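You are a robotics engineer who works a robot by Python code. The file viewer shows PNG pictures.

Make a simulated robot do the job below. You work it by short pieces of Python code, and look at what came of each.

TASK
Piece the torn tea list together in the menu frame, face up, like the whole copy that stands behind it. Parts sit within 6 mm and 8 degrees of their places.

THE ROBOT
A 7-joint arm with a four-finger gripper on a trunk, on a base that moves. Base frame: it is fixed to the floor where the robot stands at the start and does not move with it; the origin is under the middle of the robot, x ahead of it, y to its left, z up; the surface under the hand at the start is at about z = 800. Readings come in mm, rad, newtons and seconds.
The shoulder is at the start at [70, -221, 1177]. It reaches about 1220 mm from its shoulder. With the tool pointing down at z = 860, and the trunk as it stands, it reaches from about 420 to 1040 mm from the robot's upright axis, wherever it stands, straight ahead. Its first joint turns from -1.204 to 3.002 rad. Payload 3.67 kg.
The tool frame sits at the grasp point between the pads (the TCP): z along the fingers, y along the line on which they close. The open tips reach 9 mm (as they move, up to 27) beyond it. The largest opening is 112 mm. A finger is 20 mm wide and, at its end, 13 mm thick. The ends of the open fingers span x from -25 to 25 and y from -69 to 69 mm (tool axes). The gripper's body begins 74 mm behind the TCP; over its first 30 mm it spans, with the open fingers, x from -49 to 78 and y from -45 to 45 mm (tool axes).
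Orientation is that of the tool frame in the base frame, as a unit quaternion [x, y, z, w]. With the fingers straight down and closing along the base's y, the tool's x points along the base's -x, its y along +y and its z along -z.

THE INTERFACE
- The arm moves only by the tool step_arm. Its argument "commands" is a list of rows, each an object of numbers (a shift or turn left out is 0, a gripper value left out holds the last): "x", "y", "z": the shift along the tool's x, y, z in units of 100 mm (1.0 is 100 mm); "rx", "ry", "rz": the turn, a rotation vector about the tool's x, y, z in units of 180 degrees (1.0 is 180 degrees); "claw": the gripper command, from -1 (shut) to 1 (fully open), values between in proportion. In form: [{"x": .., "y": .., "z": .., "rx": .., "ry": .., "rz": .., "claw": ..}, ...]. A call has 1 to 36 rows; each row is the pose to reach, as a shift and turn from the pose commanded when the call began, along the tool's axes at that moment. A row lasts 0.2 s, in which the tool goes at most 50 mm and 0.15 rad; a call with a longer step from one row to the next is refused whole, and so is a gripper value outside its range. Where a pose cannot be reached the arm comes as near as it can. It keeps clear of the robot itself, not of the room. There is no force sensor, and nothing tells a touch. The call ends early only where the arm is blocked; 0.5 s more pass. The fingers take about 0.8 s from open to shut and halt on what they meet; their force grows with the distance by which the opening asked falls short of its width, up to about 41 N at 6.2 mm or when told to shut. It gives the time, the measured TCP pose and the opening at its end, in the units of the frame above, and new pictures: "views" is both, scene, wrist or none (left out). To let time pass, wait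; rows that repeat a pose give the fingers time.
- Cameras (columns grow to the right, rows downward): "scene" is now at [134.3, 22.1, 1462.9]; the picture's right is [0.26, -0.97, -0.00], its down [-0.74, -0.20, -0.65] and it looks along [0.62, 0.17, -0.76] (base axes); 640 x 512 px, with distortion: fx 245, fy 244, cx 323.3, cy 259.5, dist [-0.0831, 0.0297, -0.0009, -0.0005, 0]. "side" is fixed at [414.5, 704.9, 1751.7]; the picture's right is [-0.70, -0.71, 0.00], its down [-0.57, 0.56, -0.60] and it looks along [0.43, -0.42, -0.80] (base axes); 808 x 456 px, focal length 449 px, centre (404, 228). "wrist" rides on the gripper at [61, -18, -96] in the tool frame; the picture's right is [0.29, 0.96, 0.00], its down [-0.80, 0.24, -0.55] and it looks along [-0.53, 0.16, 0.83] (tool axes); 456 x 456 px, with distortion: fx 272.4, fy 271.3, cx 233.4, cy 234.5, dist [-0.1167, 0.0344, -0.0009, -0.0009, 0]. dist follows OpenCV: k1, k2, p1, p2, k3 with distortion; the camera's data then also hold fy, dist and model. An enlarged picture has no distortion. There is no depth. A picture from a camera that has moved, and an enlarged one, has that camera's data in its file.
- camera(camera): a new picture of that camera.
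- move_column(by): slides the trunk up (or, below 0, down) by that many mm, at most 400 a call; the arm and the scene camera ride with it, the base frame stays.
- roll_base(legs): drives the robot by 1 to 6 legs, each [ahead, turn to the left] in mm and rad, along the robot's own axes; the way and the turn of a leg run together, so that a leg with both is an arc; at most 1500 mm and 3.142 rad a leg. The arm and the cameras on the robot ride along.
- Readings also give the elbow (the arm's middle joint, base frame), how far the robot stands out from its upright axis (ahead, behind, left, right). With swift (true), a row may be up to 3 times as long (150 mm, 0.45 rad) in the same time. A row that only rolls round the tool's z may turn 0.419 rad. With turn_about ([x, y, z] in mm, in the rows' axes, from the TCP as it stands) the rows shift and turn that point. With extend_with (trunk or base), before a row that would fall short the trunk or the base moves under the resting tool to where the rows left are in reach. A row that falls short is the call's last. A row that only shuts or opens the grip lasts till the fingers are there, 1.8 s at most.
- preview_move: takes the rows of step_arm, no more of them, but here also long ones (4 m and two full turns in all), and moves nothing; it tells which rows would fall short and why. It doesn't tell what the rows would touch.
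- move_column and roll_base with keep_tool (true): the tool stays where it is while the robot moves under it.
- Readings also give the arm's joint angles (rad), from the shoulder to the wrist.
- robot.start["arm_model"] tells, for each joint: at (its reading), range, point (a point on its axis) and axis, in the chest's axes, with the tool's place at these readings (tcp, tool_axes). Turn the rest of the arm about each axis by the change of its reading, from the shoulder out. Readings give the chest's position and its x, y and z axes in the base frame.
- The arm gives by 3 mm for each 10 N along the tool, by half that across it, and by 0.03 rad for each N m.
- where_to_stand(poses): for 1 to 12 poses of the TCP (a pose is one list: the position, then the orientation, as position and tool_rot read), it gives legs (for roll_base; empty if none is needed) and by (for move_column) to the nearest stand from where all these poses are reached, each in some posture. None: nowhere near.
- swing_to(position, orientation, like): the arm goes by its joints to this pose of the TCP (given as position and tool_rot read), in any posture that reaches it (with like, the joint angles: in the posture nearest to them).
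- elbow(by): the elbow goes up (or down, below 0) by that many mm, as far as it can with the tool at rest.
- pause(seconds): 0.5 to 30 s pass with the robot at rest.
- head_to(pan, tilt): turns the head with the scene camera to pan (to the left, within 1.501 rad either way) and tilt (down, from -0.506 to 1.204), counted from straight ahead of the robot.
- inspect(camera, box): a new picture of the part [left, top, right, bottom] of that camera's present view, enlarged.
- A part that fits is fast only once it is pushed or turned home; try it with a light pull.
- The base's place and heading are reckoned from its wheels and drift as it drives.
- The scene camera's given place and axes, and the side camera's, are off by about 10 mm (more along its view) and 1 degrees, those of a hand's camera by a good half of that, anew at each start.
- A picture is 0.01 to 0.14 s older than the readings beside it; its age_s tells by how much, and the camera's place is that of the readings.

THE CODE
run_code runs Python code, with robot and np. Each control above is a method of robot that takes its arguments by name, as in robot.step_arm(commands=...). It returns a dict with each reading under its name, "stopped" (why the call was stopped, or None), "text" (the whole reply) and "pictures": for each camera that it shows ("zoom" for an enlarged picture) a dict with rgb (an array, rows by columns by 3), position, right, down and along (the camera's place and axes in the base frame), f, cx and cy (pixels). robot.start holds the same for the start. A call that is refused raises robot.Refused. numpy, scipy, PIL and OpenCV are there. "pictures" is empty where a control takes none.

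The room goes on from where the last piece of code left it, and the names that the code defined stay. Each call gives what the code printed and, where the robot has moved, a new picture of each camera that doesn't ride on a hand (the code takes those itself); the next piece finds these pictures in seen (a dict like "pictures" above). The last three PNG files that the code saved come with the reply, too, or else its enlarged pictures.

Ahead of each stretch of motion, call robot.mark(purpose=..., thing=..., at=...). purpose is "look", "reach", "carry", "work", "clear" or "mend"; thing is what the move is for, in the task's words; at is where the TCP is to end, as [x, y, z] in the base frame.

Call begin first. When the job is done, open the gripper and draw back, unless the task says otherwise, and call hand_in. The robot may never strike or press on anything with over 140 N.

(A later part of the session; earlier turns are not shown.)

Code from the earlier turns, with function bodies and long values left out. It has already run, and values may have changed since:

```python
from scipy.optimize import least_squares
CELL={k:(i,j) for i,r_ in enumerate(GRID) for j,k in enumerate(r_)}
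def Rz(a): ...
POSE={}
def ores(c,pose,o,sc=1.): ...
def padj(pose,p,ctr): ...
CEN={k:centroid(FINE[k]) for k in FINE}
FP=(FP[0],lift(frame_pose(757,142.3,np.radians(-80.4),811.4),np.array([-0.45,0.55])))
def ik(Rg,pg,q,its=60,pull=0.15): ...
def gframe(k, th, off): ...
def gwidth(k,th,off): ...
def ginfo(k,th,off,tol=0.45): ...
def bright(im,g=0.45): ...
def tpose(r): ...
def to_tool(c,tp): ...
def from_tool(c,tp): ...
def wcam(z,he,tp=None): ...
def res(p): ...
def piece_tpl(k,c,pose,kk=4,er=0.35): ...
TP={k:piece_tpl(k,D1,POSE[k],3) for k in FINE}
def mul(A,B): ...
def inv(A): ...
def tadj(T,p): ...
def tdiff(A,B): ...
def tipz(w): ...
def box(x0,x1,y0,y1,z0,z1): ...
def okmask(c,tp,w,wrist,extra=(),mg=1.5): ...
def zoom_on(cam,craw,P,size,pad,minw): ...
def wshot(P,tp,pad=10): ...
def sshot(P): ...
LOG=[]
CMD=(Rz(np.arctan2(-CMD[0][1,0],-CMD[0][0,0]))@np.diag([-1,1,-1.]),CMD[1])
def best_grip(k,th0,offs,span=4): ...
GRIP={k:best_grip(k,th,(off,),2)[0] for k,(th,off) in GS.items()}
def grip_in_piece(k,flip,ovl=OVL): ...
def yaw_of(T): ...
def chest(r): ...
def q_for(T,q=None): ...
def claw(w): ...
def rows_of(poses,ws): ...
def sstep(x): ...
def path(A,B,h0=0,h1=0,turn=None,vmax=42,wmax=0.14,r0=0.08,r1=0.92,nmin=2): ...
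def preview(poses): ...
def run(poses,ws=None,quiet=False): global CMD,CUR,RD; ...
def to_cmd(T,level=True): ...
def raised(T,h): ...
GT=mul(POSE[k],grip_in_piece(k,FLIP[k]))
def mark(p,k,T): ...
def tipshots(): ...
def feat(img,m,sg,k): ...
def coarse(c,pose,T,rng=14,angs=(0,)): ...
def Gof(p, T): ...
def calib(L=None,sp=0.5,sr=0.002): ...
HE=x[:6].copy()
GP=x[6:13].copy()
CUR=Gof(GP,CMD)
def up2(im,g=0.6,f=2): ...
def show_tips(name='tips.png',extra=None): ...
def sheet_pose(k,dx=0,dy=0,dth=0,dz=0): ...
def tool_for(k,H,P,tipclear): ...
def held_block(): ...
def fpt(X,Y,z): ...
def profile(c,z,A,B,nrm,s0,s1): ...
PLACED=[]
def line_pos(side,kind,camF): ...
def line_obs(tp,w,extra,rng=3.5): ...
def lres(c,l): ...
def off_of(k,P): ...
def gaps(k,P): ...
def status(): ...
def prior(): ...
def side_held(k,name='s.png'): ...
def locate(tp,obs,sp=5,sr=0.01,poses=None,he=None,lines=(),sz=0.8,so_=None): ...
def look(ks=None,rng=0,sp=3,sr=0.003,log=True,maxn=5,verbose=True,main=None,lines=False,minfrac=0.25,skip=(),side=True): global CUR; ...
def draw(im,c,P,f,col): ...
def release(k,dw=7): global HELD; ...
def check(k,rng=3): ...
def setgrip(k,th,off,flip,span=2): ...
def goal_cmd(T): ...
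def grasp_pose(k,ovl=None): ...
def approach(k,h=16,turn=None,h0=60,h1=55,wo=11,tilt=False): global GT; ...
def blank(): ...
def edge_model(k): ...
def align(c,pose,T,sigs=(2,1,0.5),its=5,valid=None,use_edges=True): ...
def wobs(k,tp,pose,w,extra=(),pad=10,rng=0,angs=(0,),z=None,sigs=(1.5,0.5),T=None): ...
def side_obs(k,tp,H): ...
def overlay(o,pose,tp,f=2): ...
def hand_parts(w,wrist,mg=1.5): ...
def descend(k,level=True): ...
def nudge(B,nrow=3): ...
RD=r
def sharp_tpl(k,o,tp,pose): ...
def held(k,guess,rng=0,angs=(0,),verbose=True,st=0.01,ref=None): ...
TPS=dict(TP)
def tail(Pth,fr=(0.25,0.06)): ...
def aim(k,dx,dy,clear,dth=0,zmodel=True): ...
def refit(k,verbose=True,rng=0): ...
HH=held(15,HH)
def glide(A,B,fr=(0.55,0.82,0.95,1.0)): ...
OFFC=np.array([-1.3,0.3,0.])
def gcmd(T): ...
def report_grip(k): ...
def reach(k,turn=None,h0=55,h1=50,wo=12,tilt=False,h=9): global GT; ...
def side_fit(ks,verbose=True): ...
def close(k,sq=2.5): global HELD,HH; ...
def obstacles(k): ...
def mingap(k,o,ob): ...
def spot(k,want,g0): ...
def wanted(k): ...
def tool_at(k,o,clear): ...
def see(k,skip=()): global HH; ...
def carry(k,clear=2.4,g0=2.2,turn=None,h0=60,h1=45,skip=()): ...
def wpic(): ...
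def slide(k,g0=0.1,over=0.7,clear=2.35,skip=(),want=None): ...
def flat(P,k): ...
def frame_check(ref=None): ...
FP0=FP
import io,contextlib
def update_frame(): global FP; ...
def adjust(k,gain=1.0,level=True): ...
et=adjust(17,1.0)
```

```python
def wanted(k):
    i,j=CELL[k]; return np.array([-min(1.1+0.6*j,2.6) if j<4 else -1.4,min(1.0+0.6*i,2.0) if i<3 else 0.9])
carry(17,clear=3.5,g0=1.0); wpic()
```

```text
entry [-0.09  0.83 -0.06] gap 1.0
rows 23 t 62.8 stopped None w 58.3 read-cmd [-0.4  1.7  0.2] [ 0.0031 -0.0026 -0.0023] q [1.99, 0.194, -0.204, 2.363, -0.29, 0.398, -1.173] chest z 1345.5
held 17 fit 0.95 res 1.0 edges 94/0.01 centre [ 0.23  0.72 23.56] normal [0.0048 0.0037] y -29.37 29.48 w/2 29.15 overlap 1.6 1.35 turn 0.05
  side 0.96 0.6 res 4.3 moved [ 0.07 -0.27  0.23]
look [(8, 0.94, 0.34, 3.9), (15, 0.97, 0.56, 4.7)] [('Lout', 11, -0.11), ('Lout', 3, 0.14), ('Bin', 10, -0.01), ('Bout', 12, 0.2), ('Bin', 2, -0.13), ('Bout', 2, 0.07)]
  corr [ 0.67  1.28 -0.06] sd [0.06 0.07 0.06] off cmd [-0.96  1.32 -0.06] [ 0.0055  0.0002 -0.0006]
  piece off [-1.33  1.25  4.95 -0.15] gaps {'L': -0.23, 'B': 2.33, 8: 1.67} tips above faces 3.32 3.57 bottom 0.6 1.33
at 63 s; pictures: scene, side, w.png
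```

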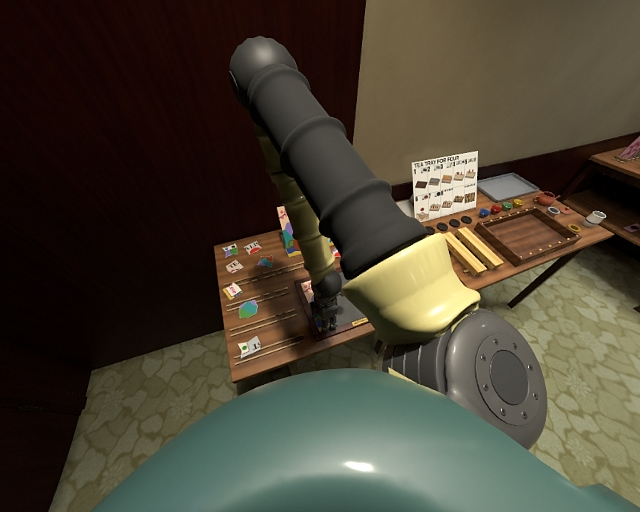

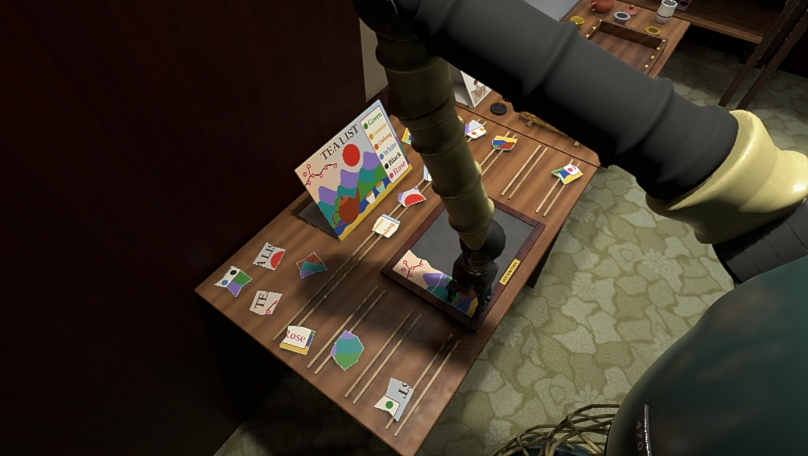

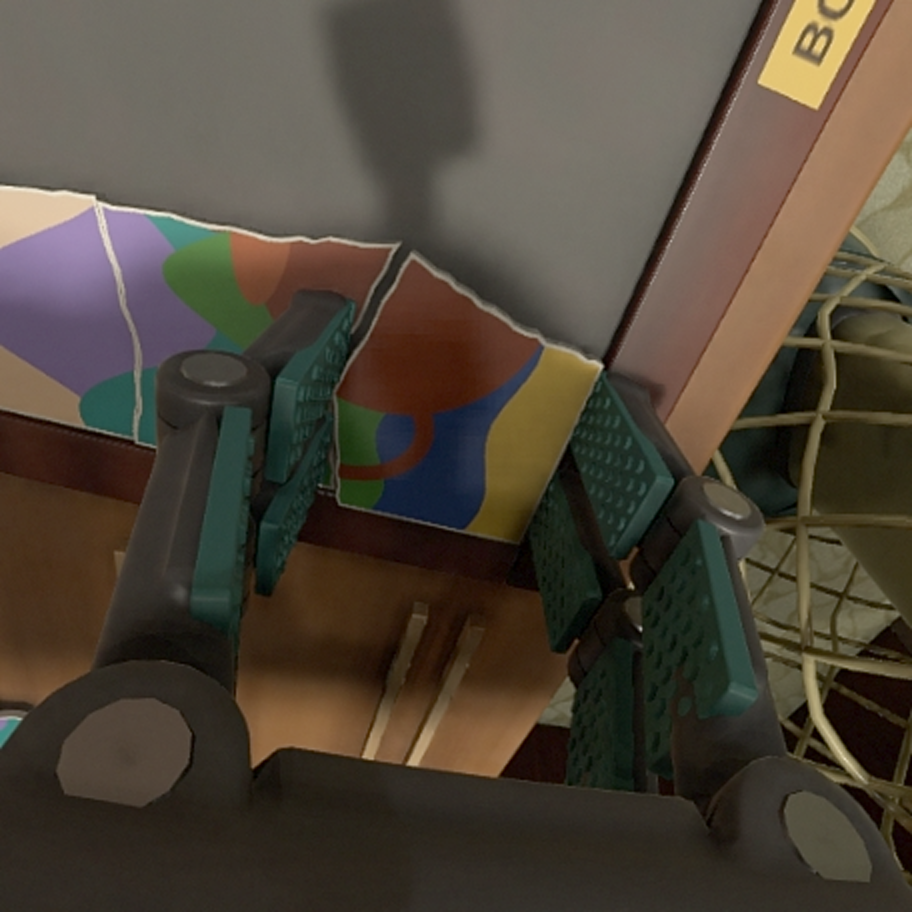

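```python
def shift(k,d,skip=()):
    B=(CMD[0],CMD[1]+FP[0]@np.array(d,float)); run(glide(CMD,B,(0.6,0.9,1))); see(k,skip); return gaps(k,mul(CUR,HH))
g=shift(17,[0.9,-0.2,0])
if min(g.values())>0.25: release(17); P=check(17)
else: blank()
```

```text
rows 3 t 64.1 stopped None w 58.3 read-cmd [-0.6 -0.2  1. ] [ 0.0031 -0.0026 -0.0023] q [1.99, 0.197, -0.208, 2.365, -0.293, 0.4, -1.175] chest z 1345.4
held 17 fit 0.95 res 0.4 edges 93/0.01 centre [ 0.22  0.71 23.59] normal [0.0056 0.0037] y -29.38 29.48 w/2 29.15 overlap 1.56 1.32 turn 0.01
  side 0.96 0.61 res 4.6 moved [ 0.07 -0.22  0.19]
look [(8, 0.94, 0.31, 3.9), (15, 0.97, 0.55, 4.7)] [('Lout', 11, -0.11), ('Lout', 3, 0.13), ('Bin', 11, -0.02), ('Bout', 12, 0.17)]
  corr [ 0.07 -1.41 -0.04] sd [0.06 0.07 0.07] off cmd [-0.89 -0.09 -0.04] [ 0.0054  0.0002 -0.0001]
  piece off [ 0.96  0.88  4.94 -0.12] gaps {'L': 2.07, 'B': 1.97, 8: 1.83} tips above faces 3.34 3.58 bottom 0.57 1.35
rows 1 t 64.7 stopped None w 65.5 read-cmd [-0.3 -0.5  0.6] [ 0.0031 -0.0026 -0.0023] q [1.99, 0.197, -0.208, 2.363, -0.295, 0.398, -1.175] chest z 1345.4
placed 17 fit 0.95 side 0.96 off [ 0.8   0.72 -0.12  0.19] face z -0.52 0.26 gaps {'L': 1.81, 'B': 1.67, 8: 2.01}
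at 65 s; pictures: scene, side, w.png
```

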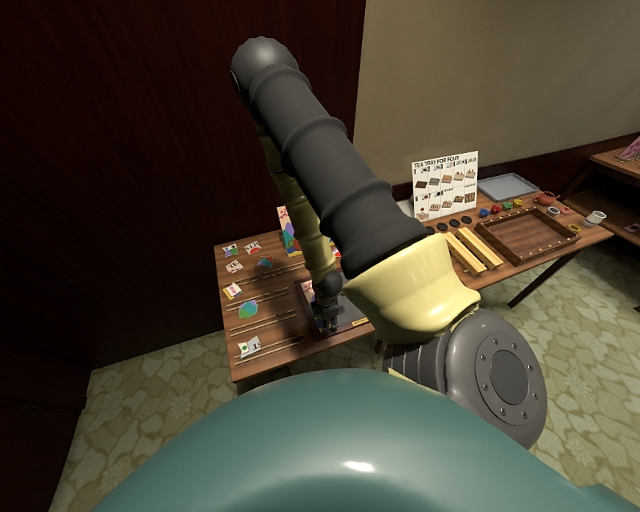

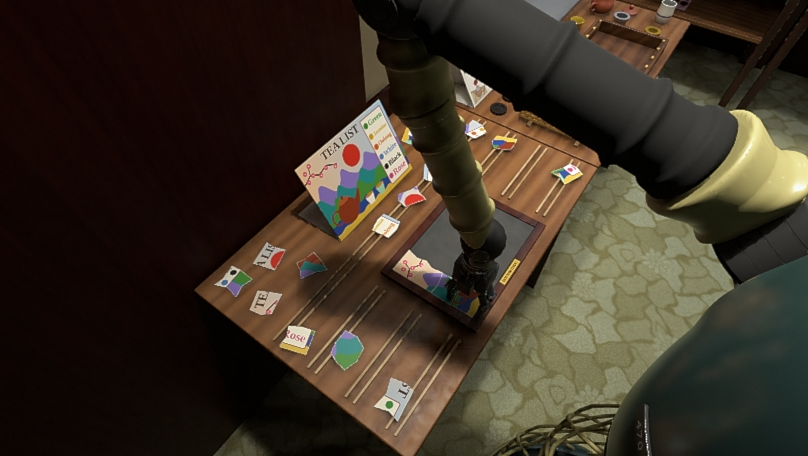

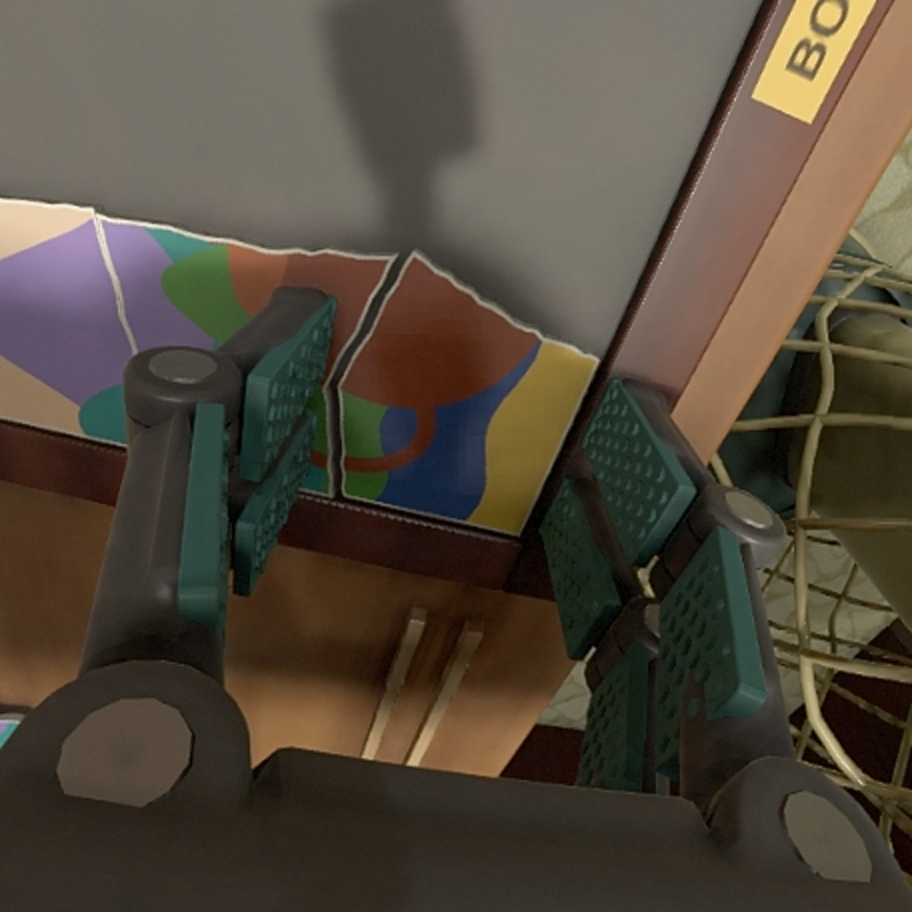

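```python
def wait(s_=0.7):
    global RD
    RD=robot.pause(seconds=s_)
def pick(k,lo=-0.65,hi=0.45,**kw):
    et=reach(k,**kw)
    if not lo<et[2]<hi or abs(et[0])>2 or abs(et[1])>2.5:
        wait(0.8); LOG.pop(); look(main=k,rng=3,maxn=3,minfrac=.45); et=report_grip(k)
    if lo<et[2]<hi and abs(et[0])<2 and abs(et[1])<2.5: close(k); return True
    blank(); return False
setgrip(3,1,-1,1)
ok=pick(3); print(ok)
```

```text
3 th 0.8 off -1 w 59.5 stab 19 cover 15 [-14.  24.] [5. 7.] yaw 36 -> 10 rim clearance 48.7 3.4
rows 20 t 68.8 stopped None w 71.4 read-cmd [-0.8  0.7  0.5] [ 0.0051 -0.0025 -0.0028] q [1.817, -0.091, -0.148, 1.286, 0.325, -0.553, -0.307] chest z 1345.3
look [(3, 0.86, 1.0, 0.9)] []
  corr [-0.49  1.23  0.1 ] sd [0.08 0.09 0.16] off cmd [-0.69  0.34  0.1 ] [ 0.0014 -0.0008 -0.0006]
  to grip, tool axes [0.51 0.33 0.1 ] rot [0.0002 0.0008 0.0006]
  before [ 1.52 -1.56 24.71] [-0.0005 -0.0007]
rows 1 t 69.4 stopped None w 56.7 read-cmd [-0.4  0.4  1. ] [ 0.0051 -0.0025 -0.0028] q [1.819, -0.091, -0.148, 1.286, 0.325, -0.553, -0.307] chest z 1345.4
held 3 fit 0.92 res 0.2 edges 101/0.07 centre [ 1.59 -1.83 26.2 ] normal [0.0004 0.0002] y -29.68 29.9 w/2 28.35 overlap -0.92 -0.93 turn 0.05
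True
at 69 s; pictures: scene, side, tips.png
```

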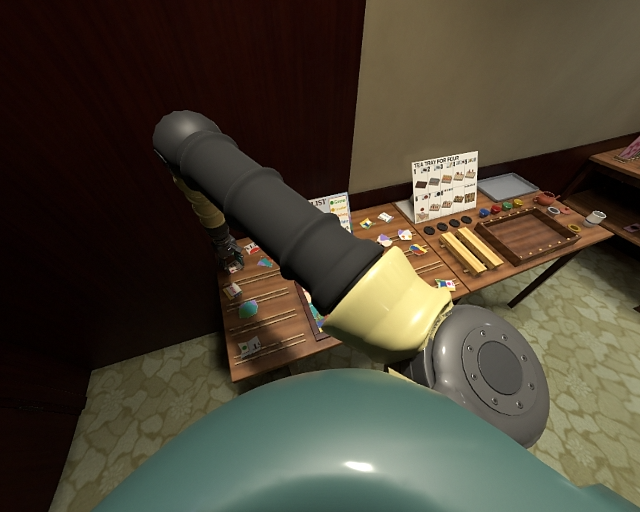

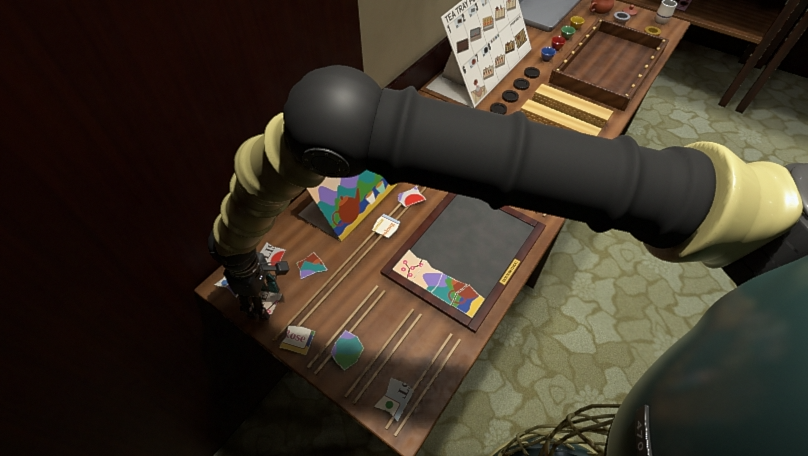

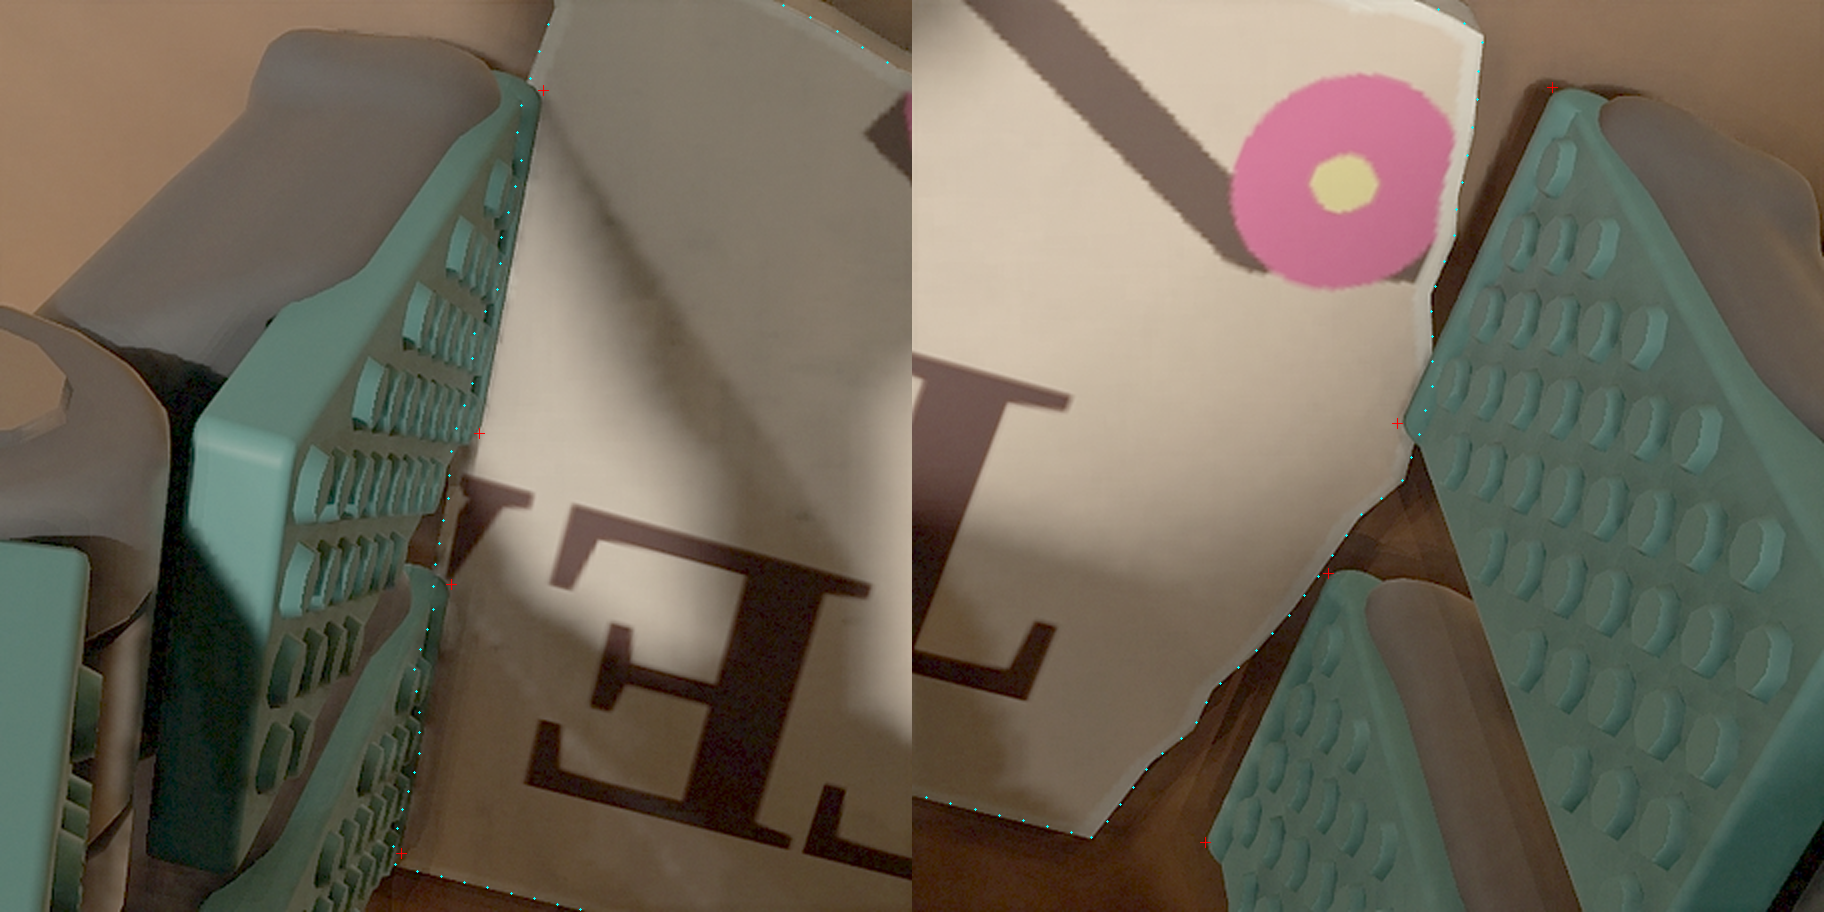

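```python
OVL=1.05; HELD=None; k=3; GT=grasp_pose(3); B=(CMD[0],CMD[1]+[0,0,-0.85]); mark('mend',3,B)
run([CMD]+glide(CMD,B,(0.5,0.9,1,1)),GRIP[3]['w']+9)
TP[3]=TPS[3]
def refit_loose(k,rng=3):
    """slide a lying piece's pose to where the side or hand camera sees it, given the hand's pose"""
    o=wobs(k,CUR,POSE[k],RD['width'],rng=rng); c=wcam(o['z'],HE,CUR); P0_=POSE[k]; f=lambda p:padj(P0_,np.r_[p[0],p[1],0,0,0,p[2]],CEN[k])
    so=least_squares(lambda p:ores(c,f(p),o),np.zeros(3),x_scale=[1,1,.02]); POSE[k]=f(so.x); print('  loose',k,so.x.round(3))
look(main=3,rng=4,maxn=3,minfrac=.45); et=report_grip(3)
if -0.6<et[2]<0.35 and abs(et[0])<2 and abs(et[1])<2.5: close(3)
else: blank()
```

```text
rows 5 t 70.8 stopped None w 68.6 read-cmd [-0.5  0.2  0.4] [ 0.0051 -0.0025 -0.0028] q [1.815, -0.091, -0.148, 1.285, 0.323, -0.553, -0.307] chest z 1345.3
look [(3, 0.84, 1.0, 0.8)] []
  corr [-0.48  0.6  -0.36] sd [0.08 0.09 0.16] off cmd [-1.17  0.94 -0.36] [ 0.0012 -0.0005 -0.0006]
  to grip, tool axes [ 0.48 -0.44 -0.46] rot [0.0005 0.0005 0.0006]
  before [ 1.48 -2.33 23.4 ] [-0.0002 -0.0007]
rows 1 t 71.5 stopped None w 58.3 read-cmd [-0.8  0.1  0.8] [ 0.0051 -0.0025 -0.0028] q [1.817, -0.091, -0.148, 1.286, 0.323, -0.552, -0.307] chest z 1345.3
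held 3 fit 0.94 res 0.2 edges 104/0.07 centre [ 1.51 -1.74 22.96] normal [-0.001  -0.0018] y -29.6 29.99 w/2 29.15 overlap 2.06 2.17 turn 0.0
at 72 s; pictures: scene, side, tips.png
```

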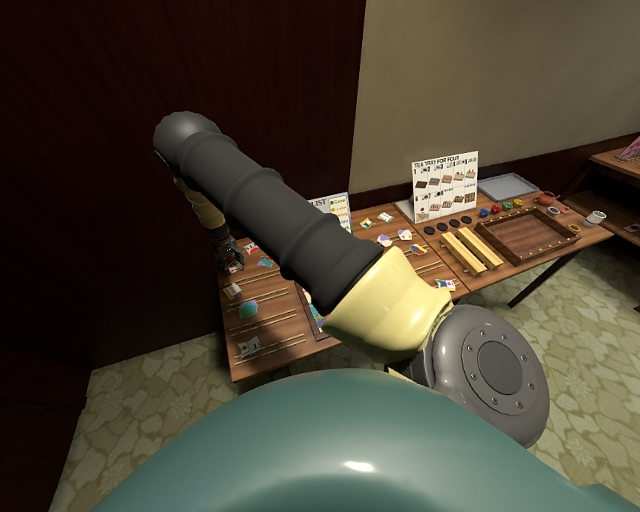

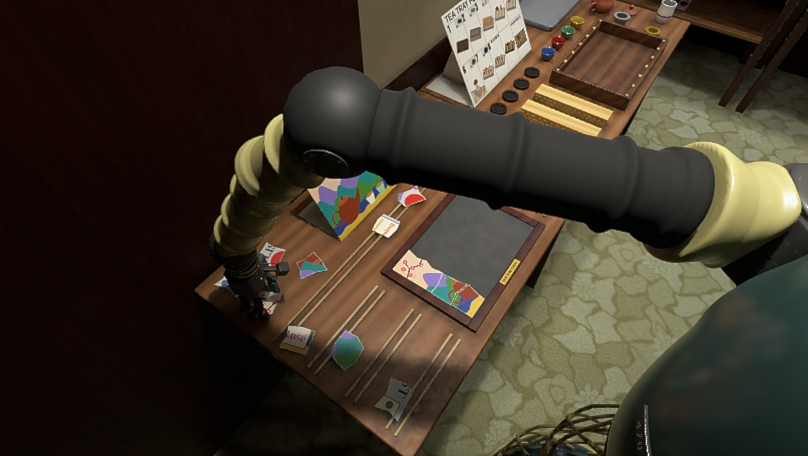

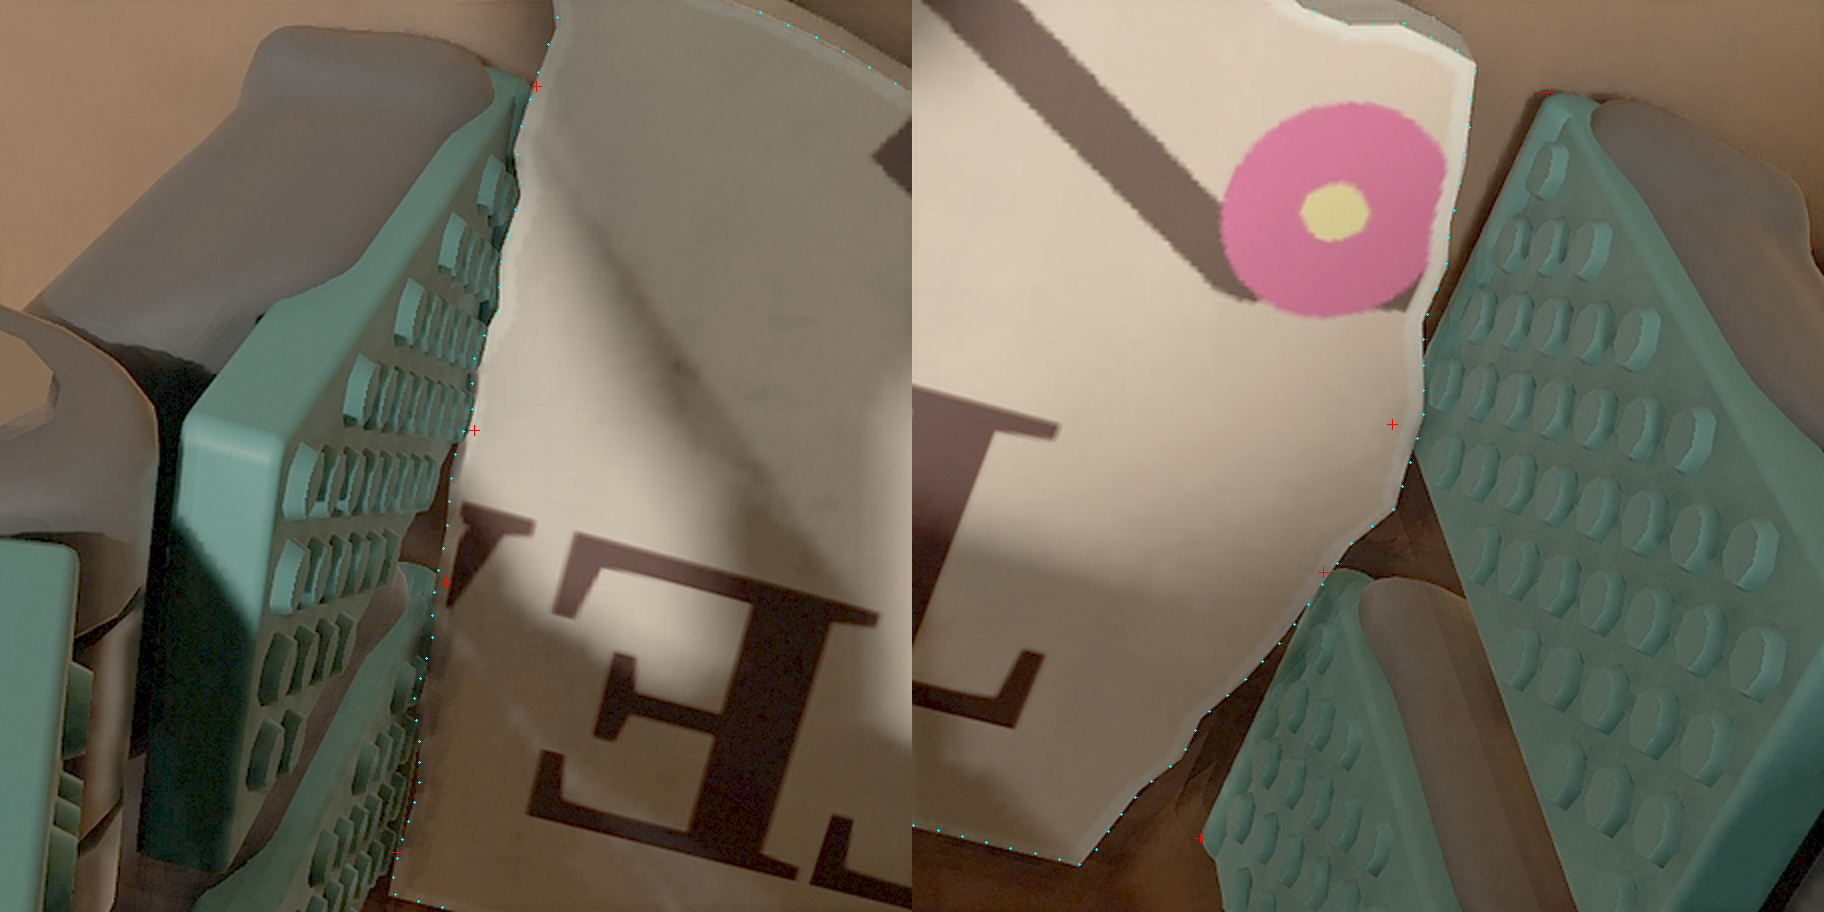

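```python
def unsettled():
    e=tdiff(CUR,Gof(GP,CMD))[:3]-OFFC; return np.abs(e).max()>0.7
def carry(k,clear=2.4,g0=0.8,turn=None,h0=60,h1=45,skip=(),want=None):
    o,g=spot(k,wanted(k) if want is None else want,g0); print('  target',o.round(2),'gap',round(g,2))
    B=gcmd(tool_at(k,o,clear)); A=raised(B,9); Pth=path(CMD,A,h0,h1,turn=turn,vmax=40)+glide(A,B,(0.45,0.75,0.92,0.99,1)); t=preview(Pth)
    if 'every row' not in t: print(t); raise RuntimeError('reach')
    mark('carry',k,B); run(Pth); see(k,skip)
    if unsettled(): wait(0.8); LOG.pop(); see(k,skip)
    return o
update_frame(); side_fit(PLACED)
o=carry(3); wpic()
```

```text
frame shift [-0.57  0.25] turn -0.013 edges 6
  side 7 [-1.4   0.91  0.08] -> [-1.4   0.91  0.08] res 1.3 fit 0.99
  side 15 [-0.28  1.52  0.84] -> [-0.28  1.51  0.83] res 4.5 fit 1.0
  side 8 [-0.79  2.48  0.28] -> [-0.79  2.48  0.28] res 4.1 fit 1.0
  side 17 [0.81 0.72 0.19] -> [0.75 0.8  0.09] res 1.6 fit 1.0
  target [-0.87  0.2   0.02] gap 0.8
rows 19 t 75.5 stopped None w 58.3 read-cmd [-1.3  0.8  0.9] [0.004  0.0004 0.0011] q [2.075, 0.436, -0.222, 2.032, 0.326, 0.009, -0.445] chest z 1348.1
held 3 fit 0.88 res 0.3 edges 104/0.07 centre [ 1.47 -1.73 23.  ] normal [-0.0001  0.001 ] y -29.57 30.01 w/2 29.15 overlap 2.09 2.04 turn 0.06
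  side 0.89 0.28 res 5.1 moved [-0.03  0.02 -0.  ]
look [(15, 0.96, 0.97, 3.4), (10, 0.98, 0.48, 2.8)] [('Lout', 10, 0.1), ('Tout', 12, -0.3), ('Tin', 4, 0.01), ('Tout', 3, -0.04)]
  corr [ 0.11 -1.1  -0.46] sd [0.05 0.06 0.05] off cmd [-1.24  0.01 -0.46] [0.0027 0.0004 0.0047]
  piece off [-0.63  0.24  4.    0.22] gaps {'T': 0.68, 7: 1.18, 15: 1.07} tips above faces 1.86 2.01 bottom -0.05 0.05
at 76 s; pictures: scene, side, w.png
```

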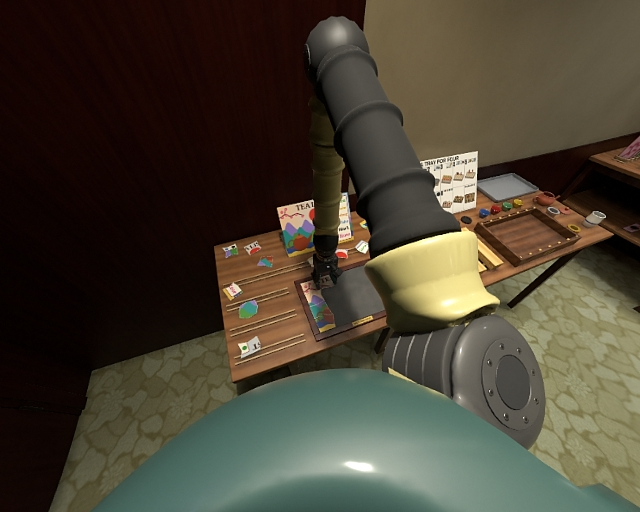

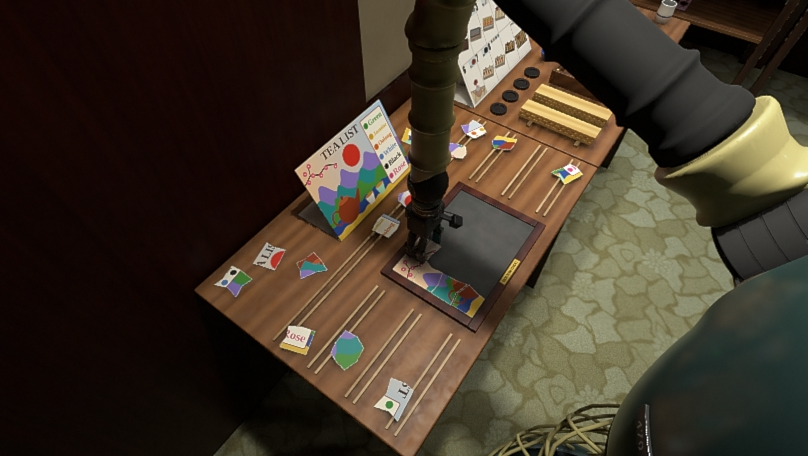

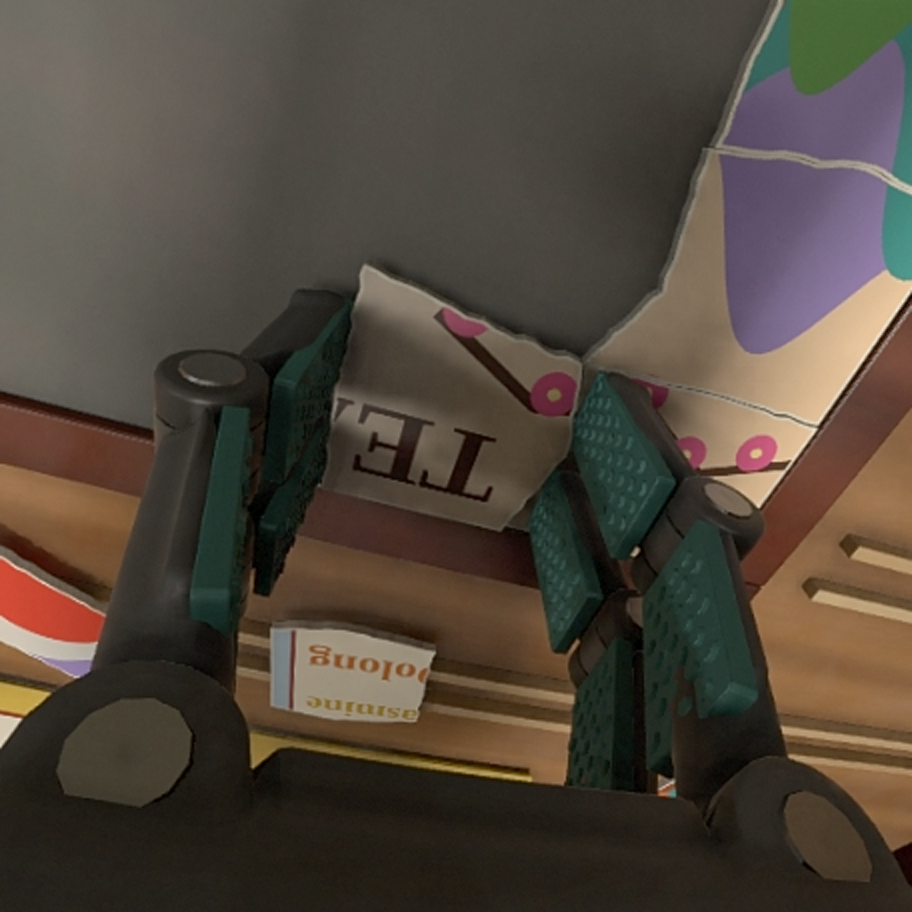

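```python
release(3); P=check(3)
if flat(P,3):
    setgrip(13,80.5,0,0); ok=pick(13,lo=-0.6,hi=0.5); print(ok); update_frame(); side_fit(PLACED)
```

```text
rows 1 t 76.1 stopped None w 65.0 read-cmd [-2.1  0.6 -0.6] [0.006  0.0006 0.0031] q [2.075, 0.44, -0.22, 2.033, 0.325, 0.01, -0.447] chest z 1347.9
placed 3 fit 0.86 side 0.88 off [-0.13 -0.08  0.21 -0.29] face z -0.13 0.59 gaps {'T': 1.16, 7: 1.53, 15: 1.35}
13 th 80.5 off 0 w 57.4 stab 23 cover 15 [-15.  22.] [-8.  8.] yaw 28 -> -90 rim clearance 65.0 39.1
rows 17 t 80.7 stopped None w 69.1 read-cmd [-1.4  0.5 -1.2] [ 0.0019  0.0005 -0.0019] q [2.061, 0.874, -0.4, 1.415, 0.023, -0.459, -0.885] chest z 1347.7
look [(13, 0.87, 1.0, 1.9)] []
  corr [ 0.93 -0.49 -2.13] sd [0.11 0.1  0.19] off cmd [-0.99 -0.69 -2.13] [ 0.0006  0.001  -0.0017]
  to grip, tool axes [-0.18  1.02 -2.12] rot [ 0.0002 -0.003   0.0017]
look [(13, 0.87, 1.0, 2.1)] []
  corr [ 0.35 -0.5  -2.71] sd [0.11 0.1  0.19] off cmd [-0.64 -1.19 -2.71] [ 0.0011  0.0016 -0.0026]
  to grip, tool axes [-0.09  1.63 -2.71] rot [-0.0003 -0.0036  0.0026]
False
  frame shift [-0.57  0.26] turn -0.008 edges 7
  side 7 [-1.4   0.91  0.07] -> [-1.48  0.79  0.08] res 1.6 fit 0.99
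  side 15 [-0.29  1.51  0.83] -> [-0.29  1.51  0.83] res 4.6 fit 1.0
  side 8 [-0.8   2.48  0.27] -> [-0.8   2.48  0.27] res 3.9 fit 1.0
  side 17 [0.74 0.8  0.09] -> [0.74 0.8  0.09] res 1.7 fit 0.99
  side 3 [-0.13 -0.08 -0.3 ] -> [-0.4   0.   -0.07] res 1.3 fit 0.99
at 81 s; pictures: scene, side, w.png, x.png
```

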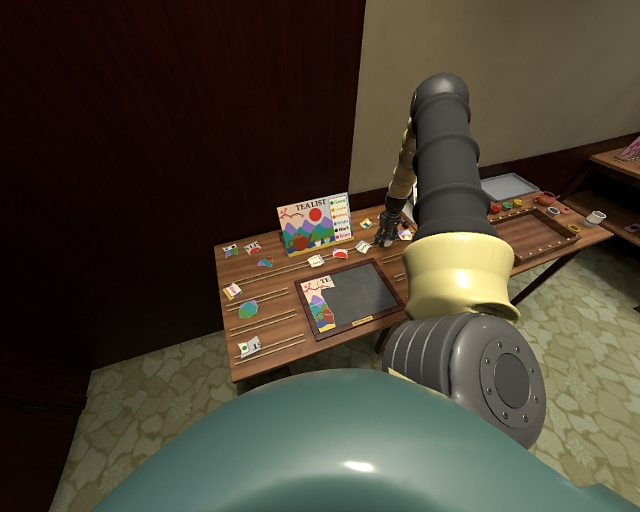

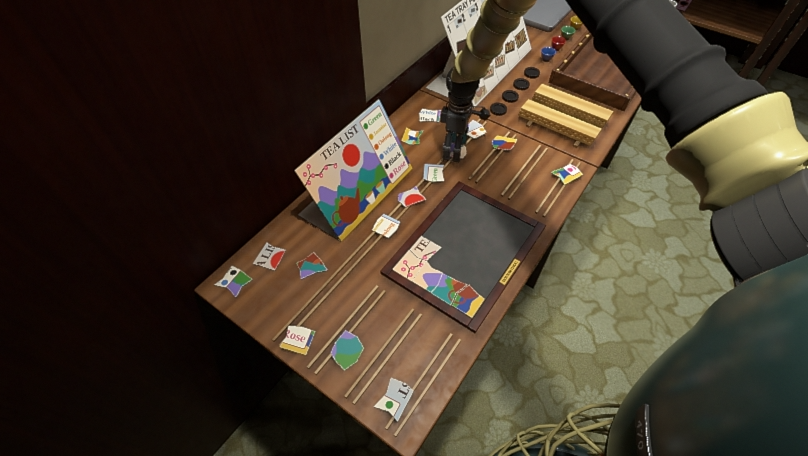

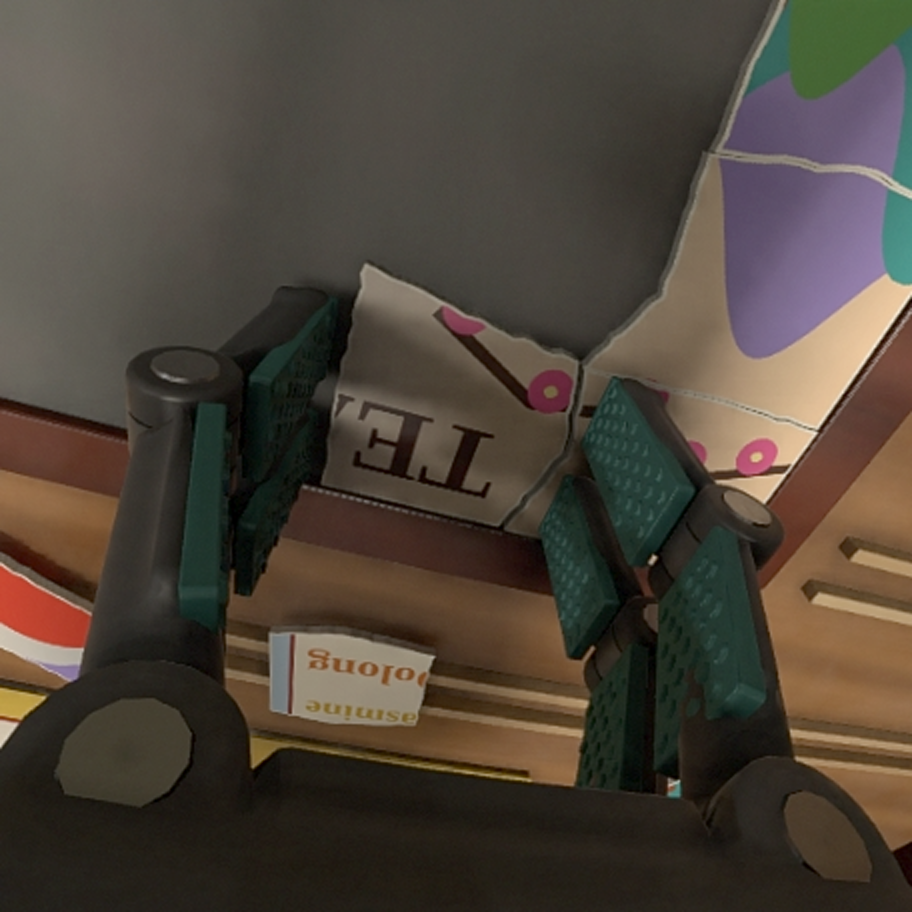

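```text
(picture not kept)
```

```python
LOG.pop(); look(main=13,rng=3,maxn=5,minfrac=.2); et=report_grip(13)
for l in LOG:
    e=tdiff(l['cur'],Gof(GP,l['cmd'])); print(l['cmd'][1].round(0),round(np.degrees(yaw_of(l['cmd']))),e[:3].round(2),'read',tdiff(l['rd'],l['cmd'])[:3].round(1))
wpic()
```

```text
look [(13, 0.87, 1.0, 2.8), (11, 1.0, 0.47, 3.6)] []
  corr [ 0.  0. -3.] sd [0.1  0.07 0.15] off cmd [-0.64 -1.18 -3.  ] [ 0.0043 -0.0029 -0.0015]
  to grip, tool axes [-0.11  1.63 -2.99] rot [-0.0036  0.0009  0.0015]
[1021.  299. 1268.] 32 [-0.1  -0.08  0.  ] read [0. 0. 0.]
[815. 446. 853.] -59 [-0.02  0.18 -0.02] read [ 1.1 -0.9  0. ]
[815. 446. 831.] -59 [ 0.44  0.9  -0.13] read [0.6 1.6 0.1]
[819. 281. 845.] 10 [-1.15 -0.17  0.08] read [-0.4  0.4  0.1]
[822. 283. 839.] 10 [-1.87  0.24  1.59] read [-1.5 -0.7  1.3]
[822. 283. 839.] 10 [-1.55  0.53  1.88] read [-1.6  1.5  2.5]
[916. -94. 850.] 6 [-3.46  2.29  1.94] read [-3.1  3.1  2.5]
[920. -97. 832.] 6 [-1.64  0.76  0.08] read [-2.5  1.6  1.3]
[918. -95. 834.] 6 [-0.81 -1.11 -1.67] read [-0.9 -1.1 -1. ]
[918. -95. 834.] 6 [-1.35  0.01 -0.67] read [-1.7 -0.8  0.4]
[764. 281. 845.] 102 [-0.91  0.66  0.6 ] read [-0.6  1.9  0.1]
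[765. 281. 839.] 102 [-1.53  0.32  1.84] read [-0.2  1.2  1.8]
[767. 282. 839.] 102 [-2.19 -0.84  2.44] read [-3.1 -0.4  3.6]
[768. 283. 841.] 102 [-2.18 -0.71  0.66] read [-1.5 -0.8  1.7]
[768. 284. 841.] 102 [-1.76 -1.07  0.83] read [-0.5 -0.6  1.1]
[721. 404. 834.] 170 [-0.97  0.55  0.26] read [0.7 0.8 0.3]
[718. 253. 841.] 94 [-1.4  -0.08 -0.07] read [-1.4  1.  -0.5]
[720. 257. 841.] 94 [-1.76 -1.03  0.08] read [-1.4  0.2 -0. ]
[ 710. -154.  834.] -15 [-1.52  1.29 -1.68] read [-0.9  3.1 -0.9]
[ 710. -154.  836.] -15 [-0.28  0.63 -0.53] read [-0.2  0.5  0.2]
[ 709. -154.  835.] -15 [-0.58  0.26 -1.71] read [-0.4  0.5 -0.3]
[661. 258. 842.] 100 [-0.96  1.32 -0.06] read [-0.4  1.7  0.2]
[661. 258. 842.] 100 [-0.89 -0.09 -0.04] read [-0.6 -0.2  1. ]
[996. 597. 827.] 37 [-0.69  0.34  0.1 ] read [-0.8  0.7  0.5]
[996. 597. 826.] 37 [-1.17  0.94 -0.36] read [-0.5  0.2  0.4]
[835. 226. 842.] 11 [-1.24  0.01 -0.46] read [-1.3  0.8  0.9]
[1021.  -99.  834.] 28 [-0.64 -1.18 -3.  ] read [-1.1  0.  -1.6]
at 81 s; pictures: w.png
```

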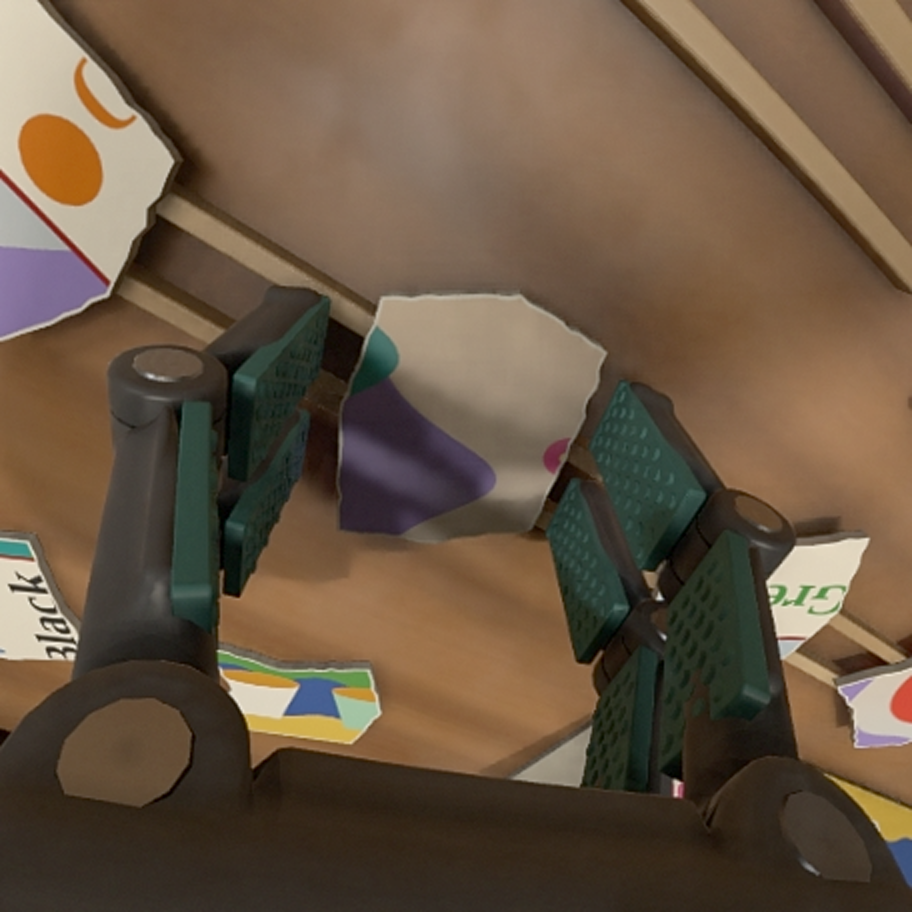

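```python
def offc(p): return np.array([-1.2,0.2,-0.2-0.002*max(0,300-p[1])])
def gcmd(T): return goal_cmd((T[0],T[1]-offc(T[1])))
def unsettled():
    e=tdiff(CUR,Gof(GP,CMD))[:3]-offc(CUR[1]); return np.abs(e).max()>0.7
def good(et,lo=-0.65,hi=0.45): return lo<et[2]<hi and abs(et[0])<2 and abs(et[1])<2.5
et=adjust(13,0.7)
if good(et): close(13)
else: blank()
```

```text
rows 4 t 83.2 stopped None w 69.1 read-cmd [-1.4  0.2  0.6] [ 0.0039  0.001  -0.0038] q [2.091, 0.857, -0.422, 1.45, 0.023, -0.445, -0.878] chest z 1348.7
look [(13, 0.86, 1.0, 1.7)] []
  corr [-1.09  1.24  0.45] sd [0.11 0.1  0.19] off cmd [-1.74  0.05  0.45] [ 0.0015  0.0003 -0.002 ]
  to grip, tool axes [-0.46 -0.66  2.55] rot [-0.0007 -0.0023  0.002 ]
at 83 s; pictures: scene, side, x.png
```

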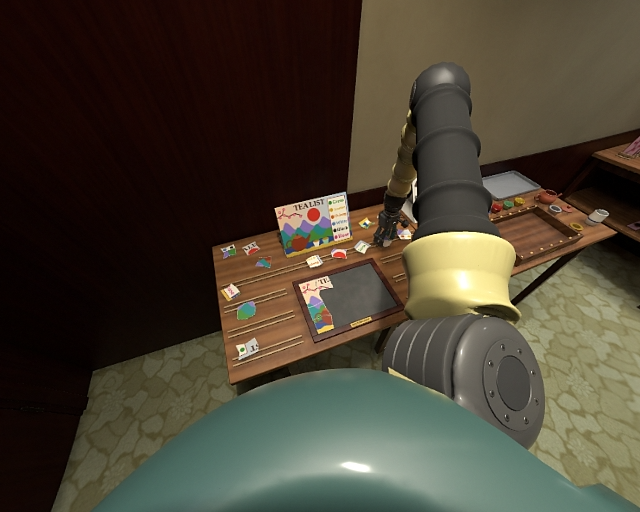

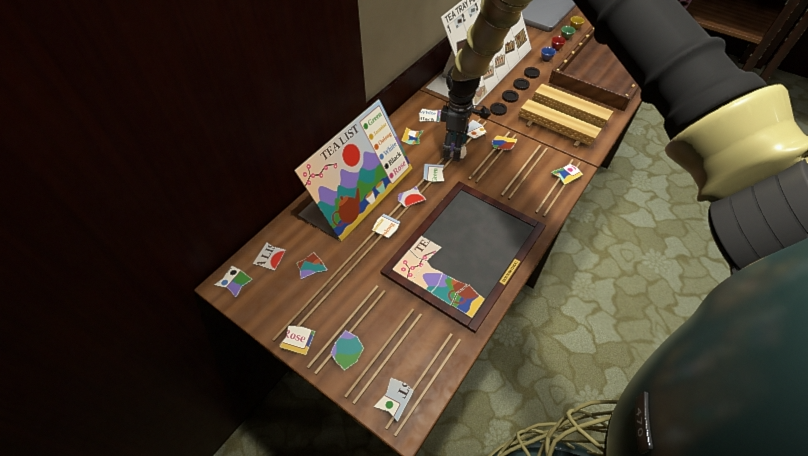

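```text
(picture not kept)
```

```python
print(RD['text']); print(seen['scene']['position'],seen['scene']['along']); blank()
```

```text
time: 83.2
position: [1019.1, -98.2, 836.6]
tool_rot: [-0.239, 0.971, 0.002, 0.0]
width: 69.1
joint angles: [2.091, 0.857, -0.422, 1.45, 0.023, -0.445, -0.878]
elbow: [785.2, 1.9, 1484.6]
joints allow a turn about the tool's z of: [4.538, -2.793]
trunk travel left (down, up): [-796.0, 44.0]
robot x, y, heading: [140.4, 342.0, 0.559]
stands out: [580.0, 280.0, 300.0, 904.0]
chest position: [150.8, 325.2, 1348.7]
chest axes: [[0.8488, 0.5287, -0.0002], [-0.5287, 0.8488, 0.0113], [0.0061, -0.0094, 0.9999]]
head pan, tilt: [-0.752, 0.867]
[ 280.1  332.4 1634.2] [ 0.6299 -0.1179 -0.7677]
at 83 s; pictures: x.png
```

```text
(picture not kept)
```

```python
def lean(): 
    z=np.array(RD['chest axes'])[2]; return 'lean',z[:2].round(4),'chest',RD['chest position']
for i in range(2):
    wait(0.7); print(lean(),RD['joint angles']); look(main=13,rng=3,maxn=1,log=False,verbose=False); et=report_grip(13)
blank()
```

```text
('lean', array([ 0.0043, -0.0063]), 'chest', [148.6, 328.6, 1348.4]) [2.086, 0.86, -0.417, 1.443, 0.023, -0.45, -0.88]
  to grip, tool axes [-0.12 -2.48  3.48] rot [-0.0007 -0.002   0.0021]
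('lean', array([ 0.0021, -0.0029]), 'chest', [144.3, 334.0, 1348.2]) [2.075, 0.871, -0.408, 1.426, 0.023, -0.459, -0.883]
  to grip, tool axes [-0.27 -2.04  2.59] rot [-0.0009 -0.002   0.0021]
at 85 s; pictures: scene, side, x.png
```

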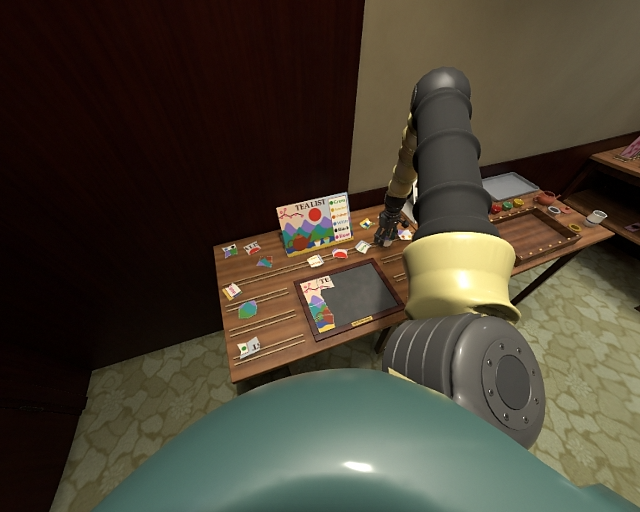

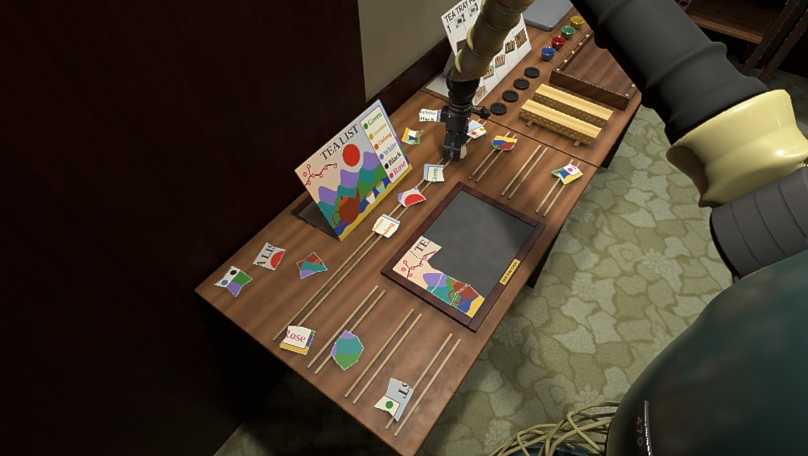

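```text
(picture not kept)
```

```python
for i in range(4):
    wait(0.7); print(RD['time'],lean(),RD['joint angles'],RD['elbow'],tdiff(tpose(RD),CMD)[:3].round(1))
look(main=13,rng=3,maxn=2); et=report_grip(13)
blank()
```

```text
85.3 ('lean', array([ 0.0028, -0.0039]), 'chest', [146.1, 331.9, 1348.0]) [2.075, 0.871, -0.408, 1.426, 0.023, -0.459, -0.883] [786.5, -3.0, 1475.1] [-1.4  1.4 -0.3]
86.0 ('lean', array([ 0.0045, -0.0067]), 'chest', [148.3, 328.4, 1349.4]) [2.084, 0.864, -0.415, 1.438, 0.023, -0.452, -0.881] [788.6, 2.0, 1479.4] [-1.3  1.4  0.1]
86.7 ('lean', array([ 0.0045, -0.0066]), 'chest', [148.2, 328.5, 1349.4]) [2.086, 0.862, -0.417, 1.442, 0.023, -0.45, -0.88] [787.1, 5.8, 1482.3] [-1.3  2.   0.6]
87.4 ('lean', array([ 0.0033, -0.0047]), 'chest', [146.7, 330.9, 1348.7]) [2.08, 0.866, -0.412, 1.433, 0.023, -0.456, -0.881] [789.8, 1.9, 1477.7] [-1.5  2.2  0.4]
look [(13, 0.86, 1.0, 2.2), (11, 1.0, 0.5, 3.2)] []
  corr [ 0.04 -0.13  0.42] sd [0.1  0.07 0.15] off cmd [-2.17  1.23  0.42] [ 0.0059 -0.003  -0.0008]
  to grip, tool axes [-0.28 -1.92  2.52] rot [-0.0052  0.001   0.0008]
at 87 s; pictures: scene, side, x.png
```

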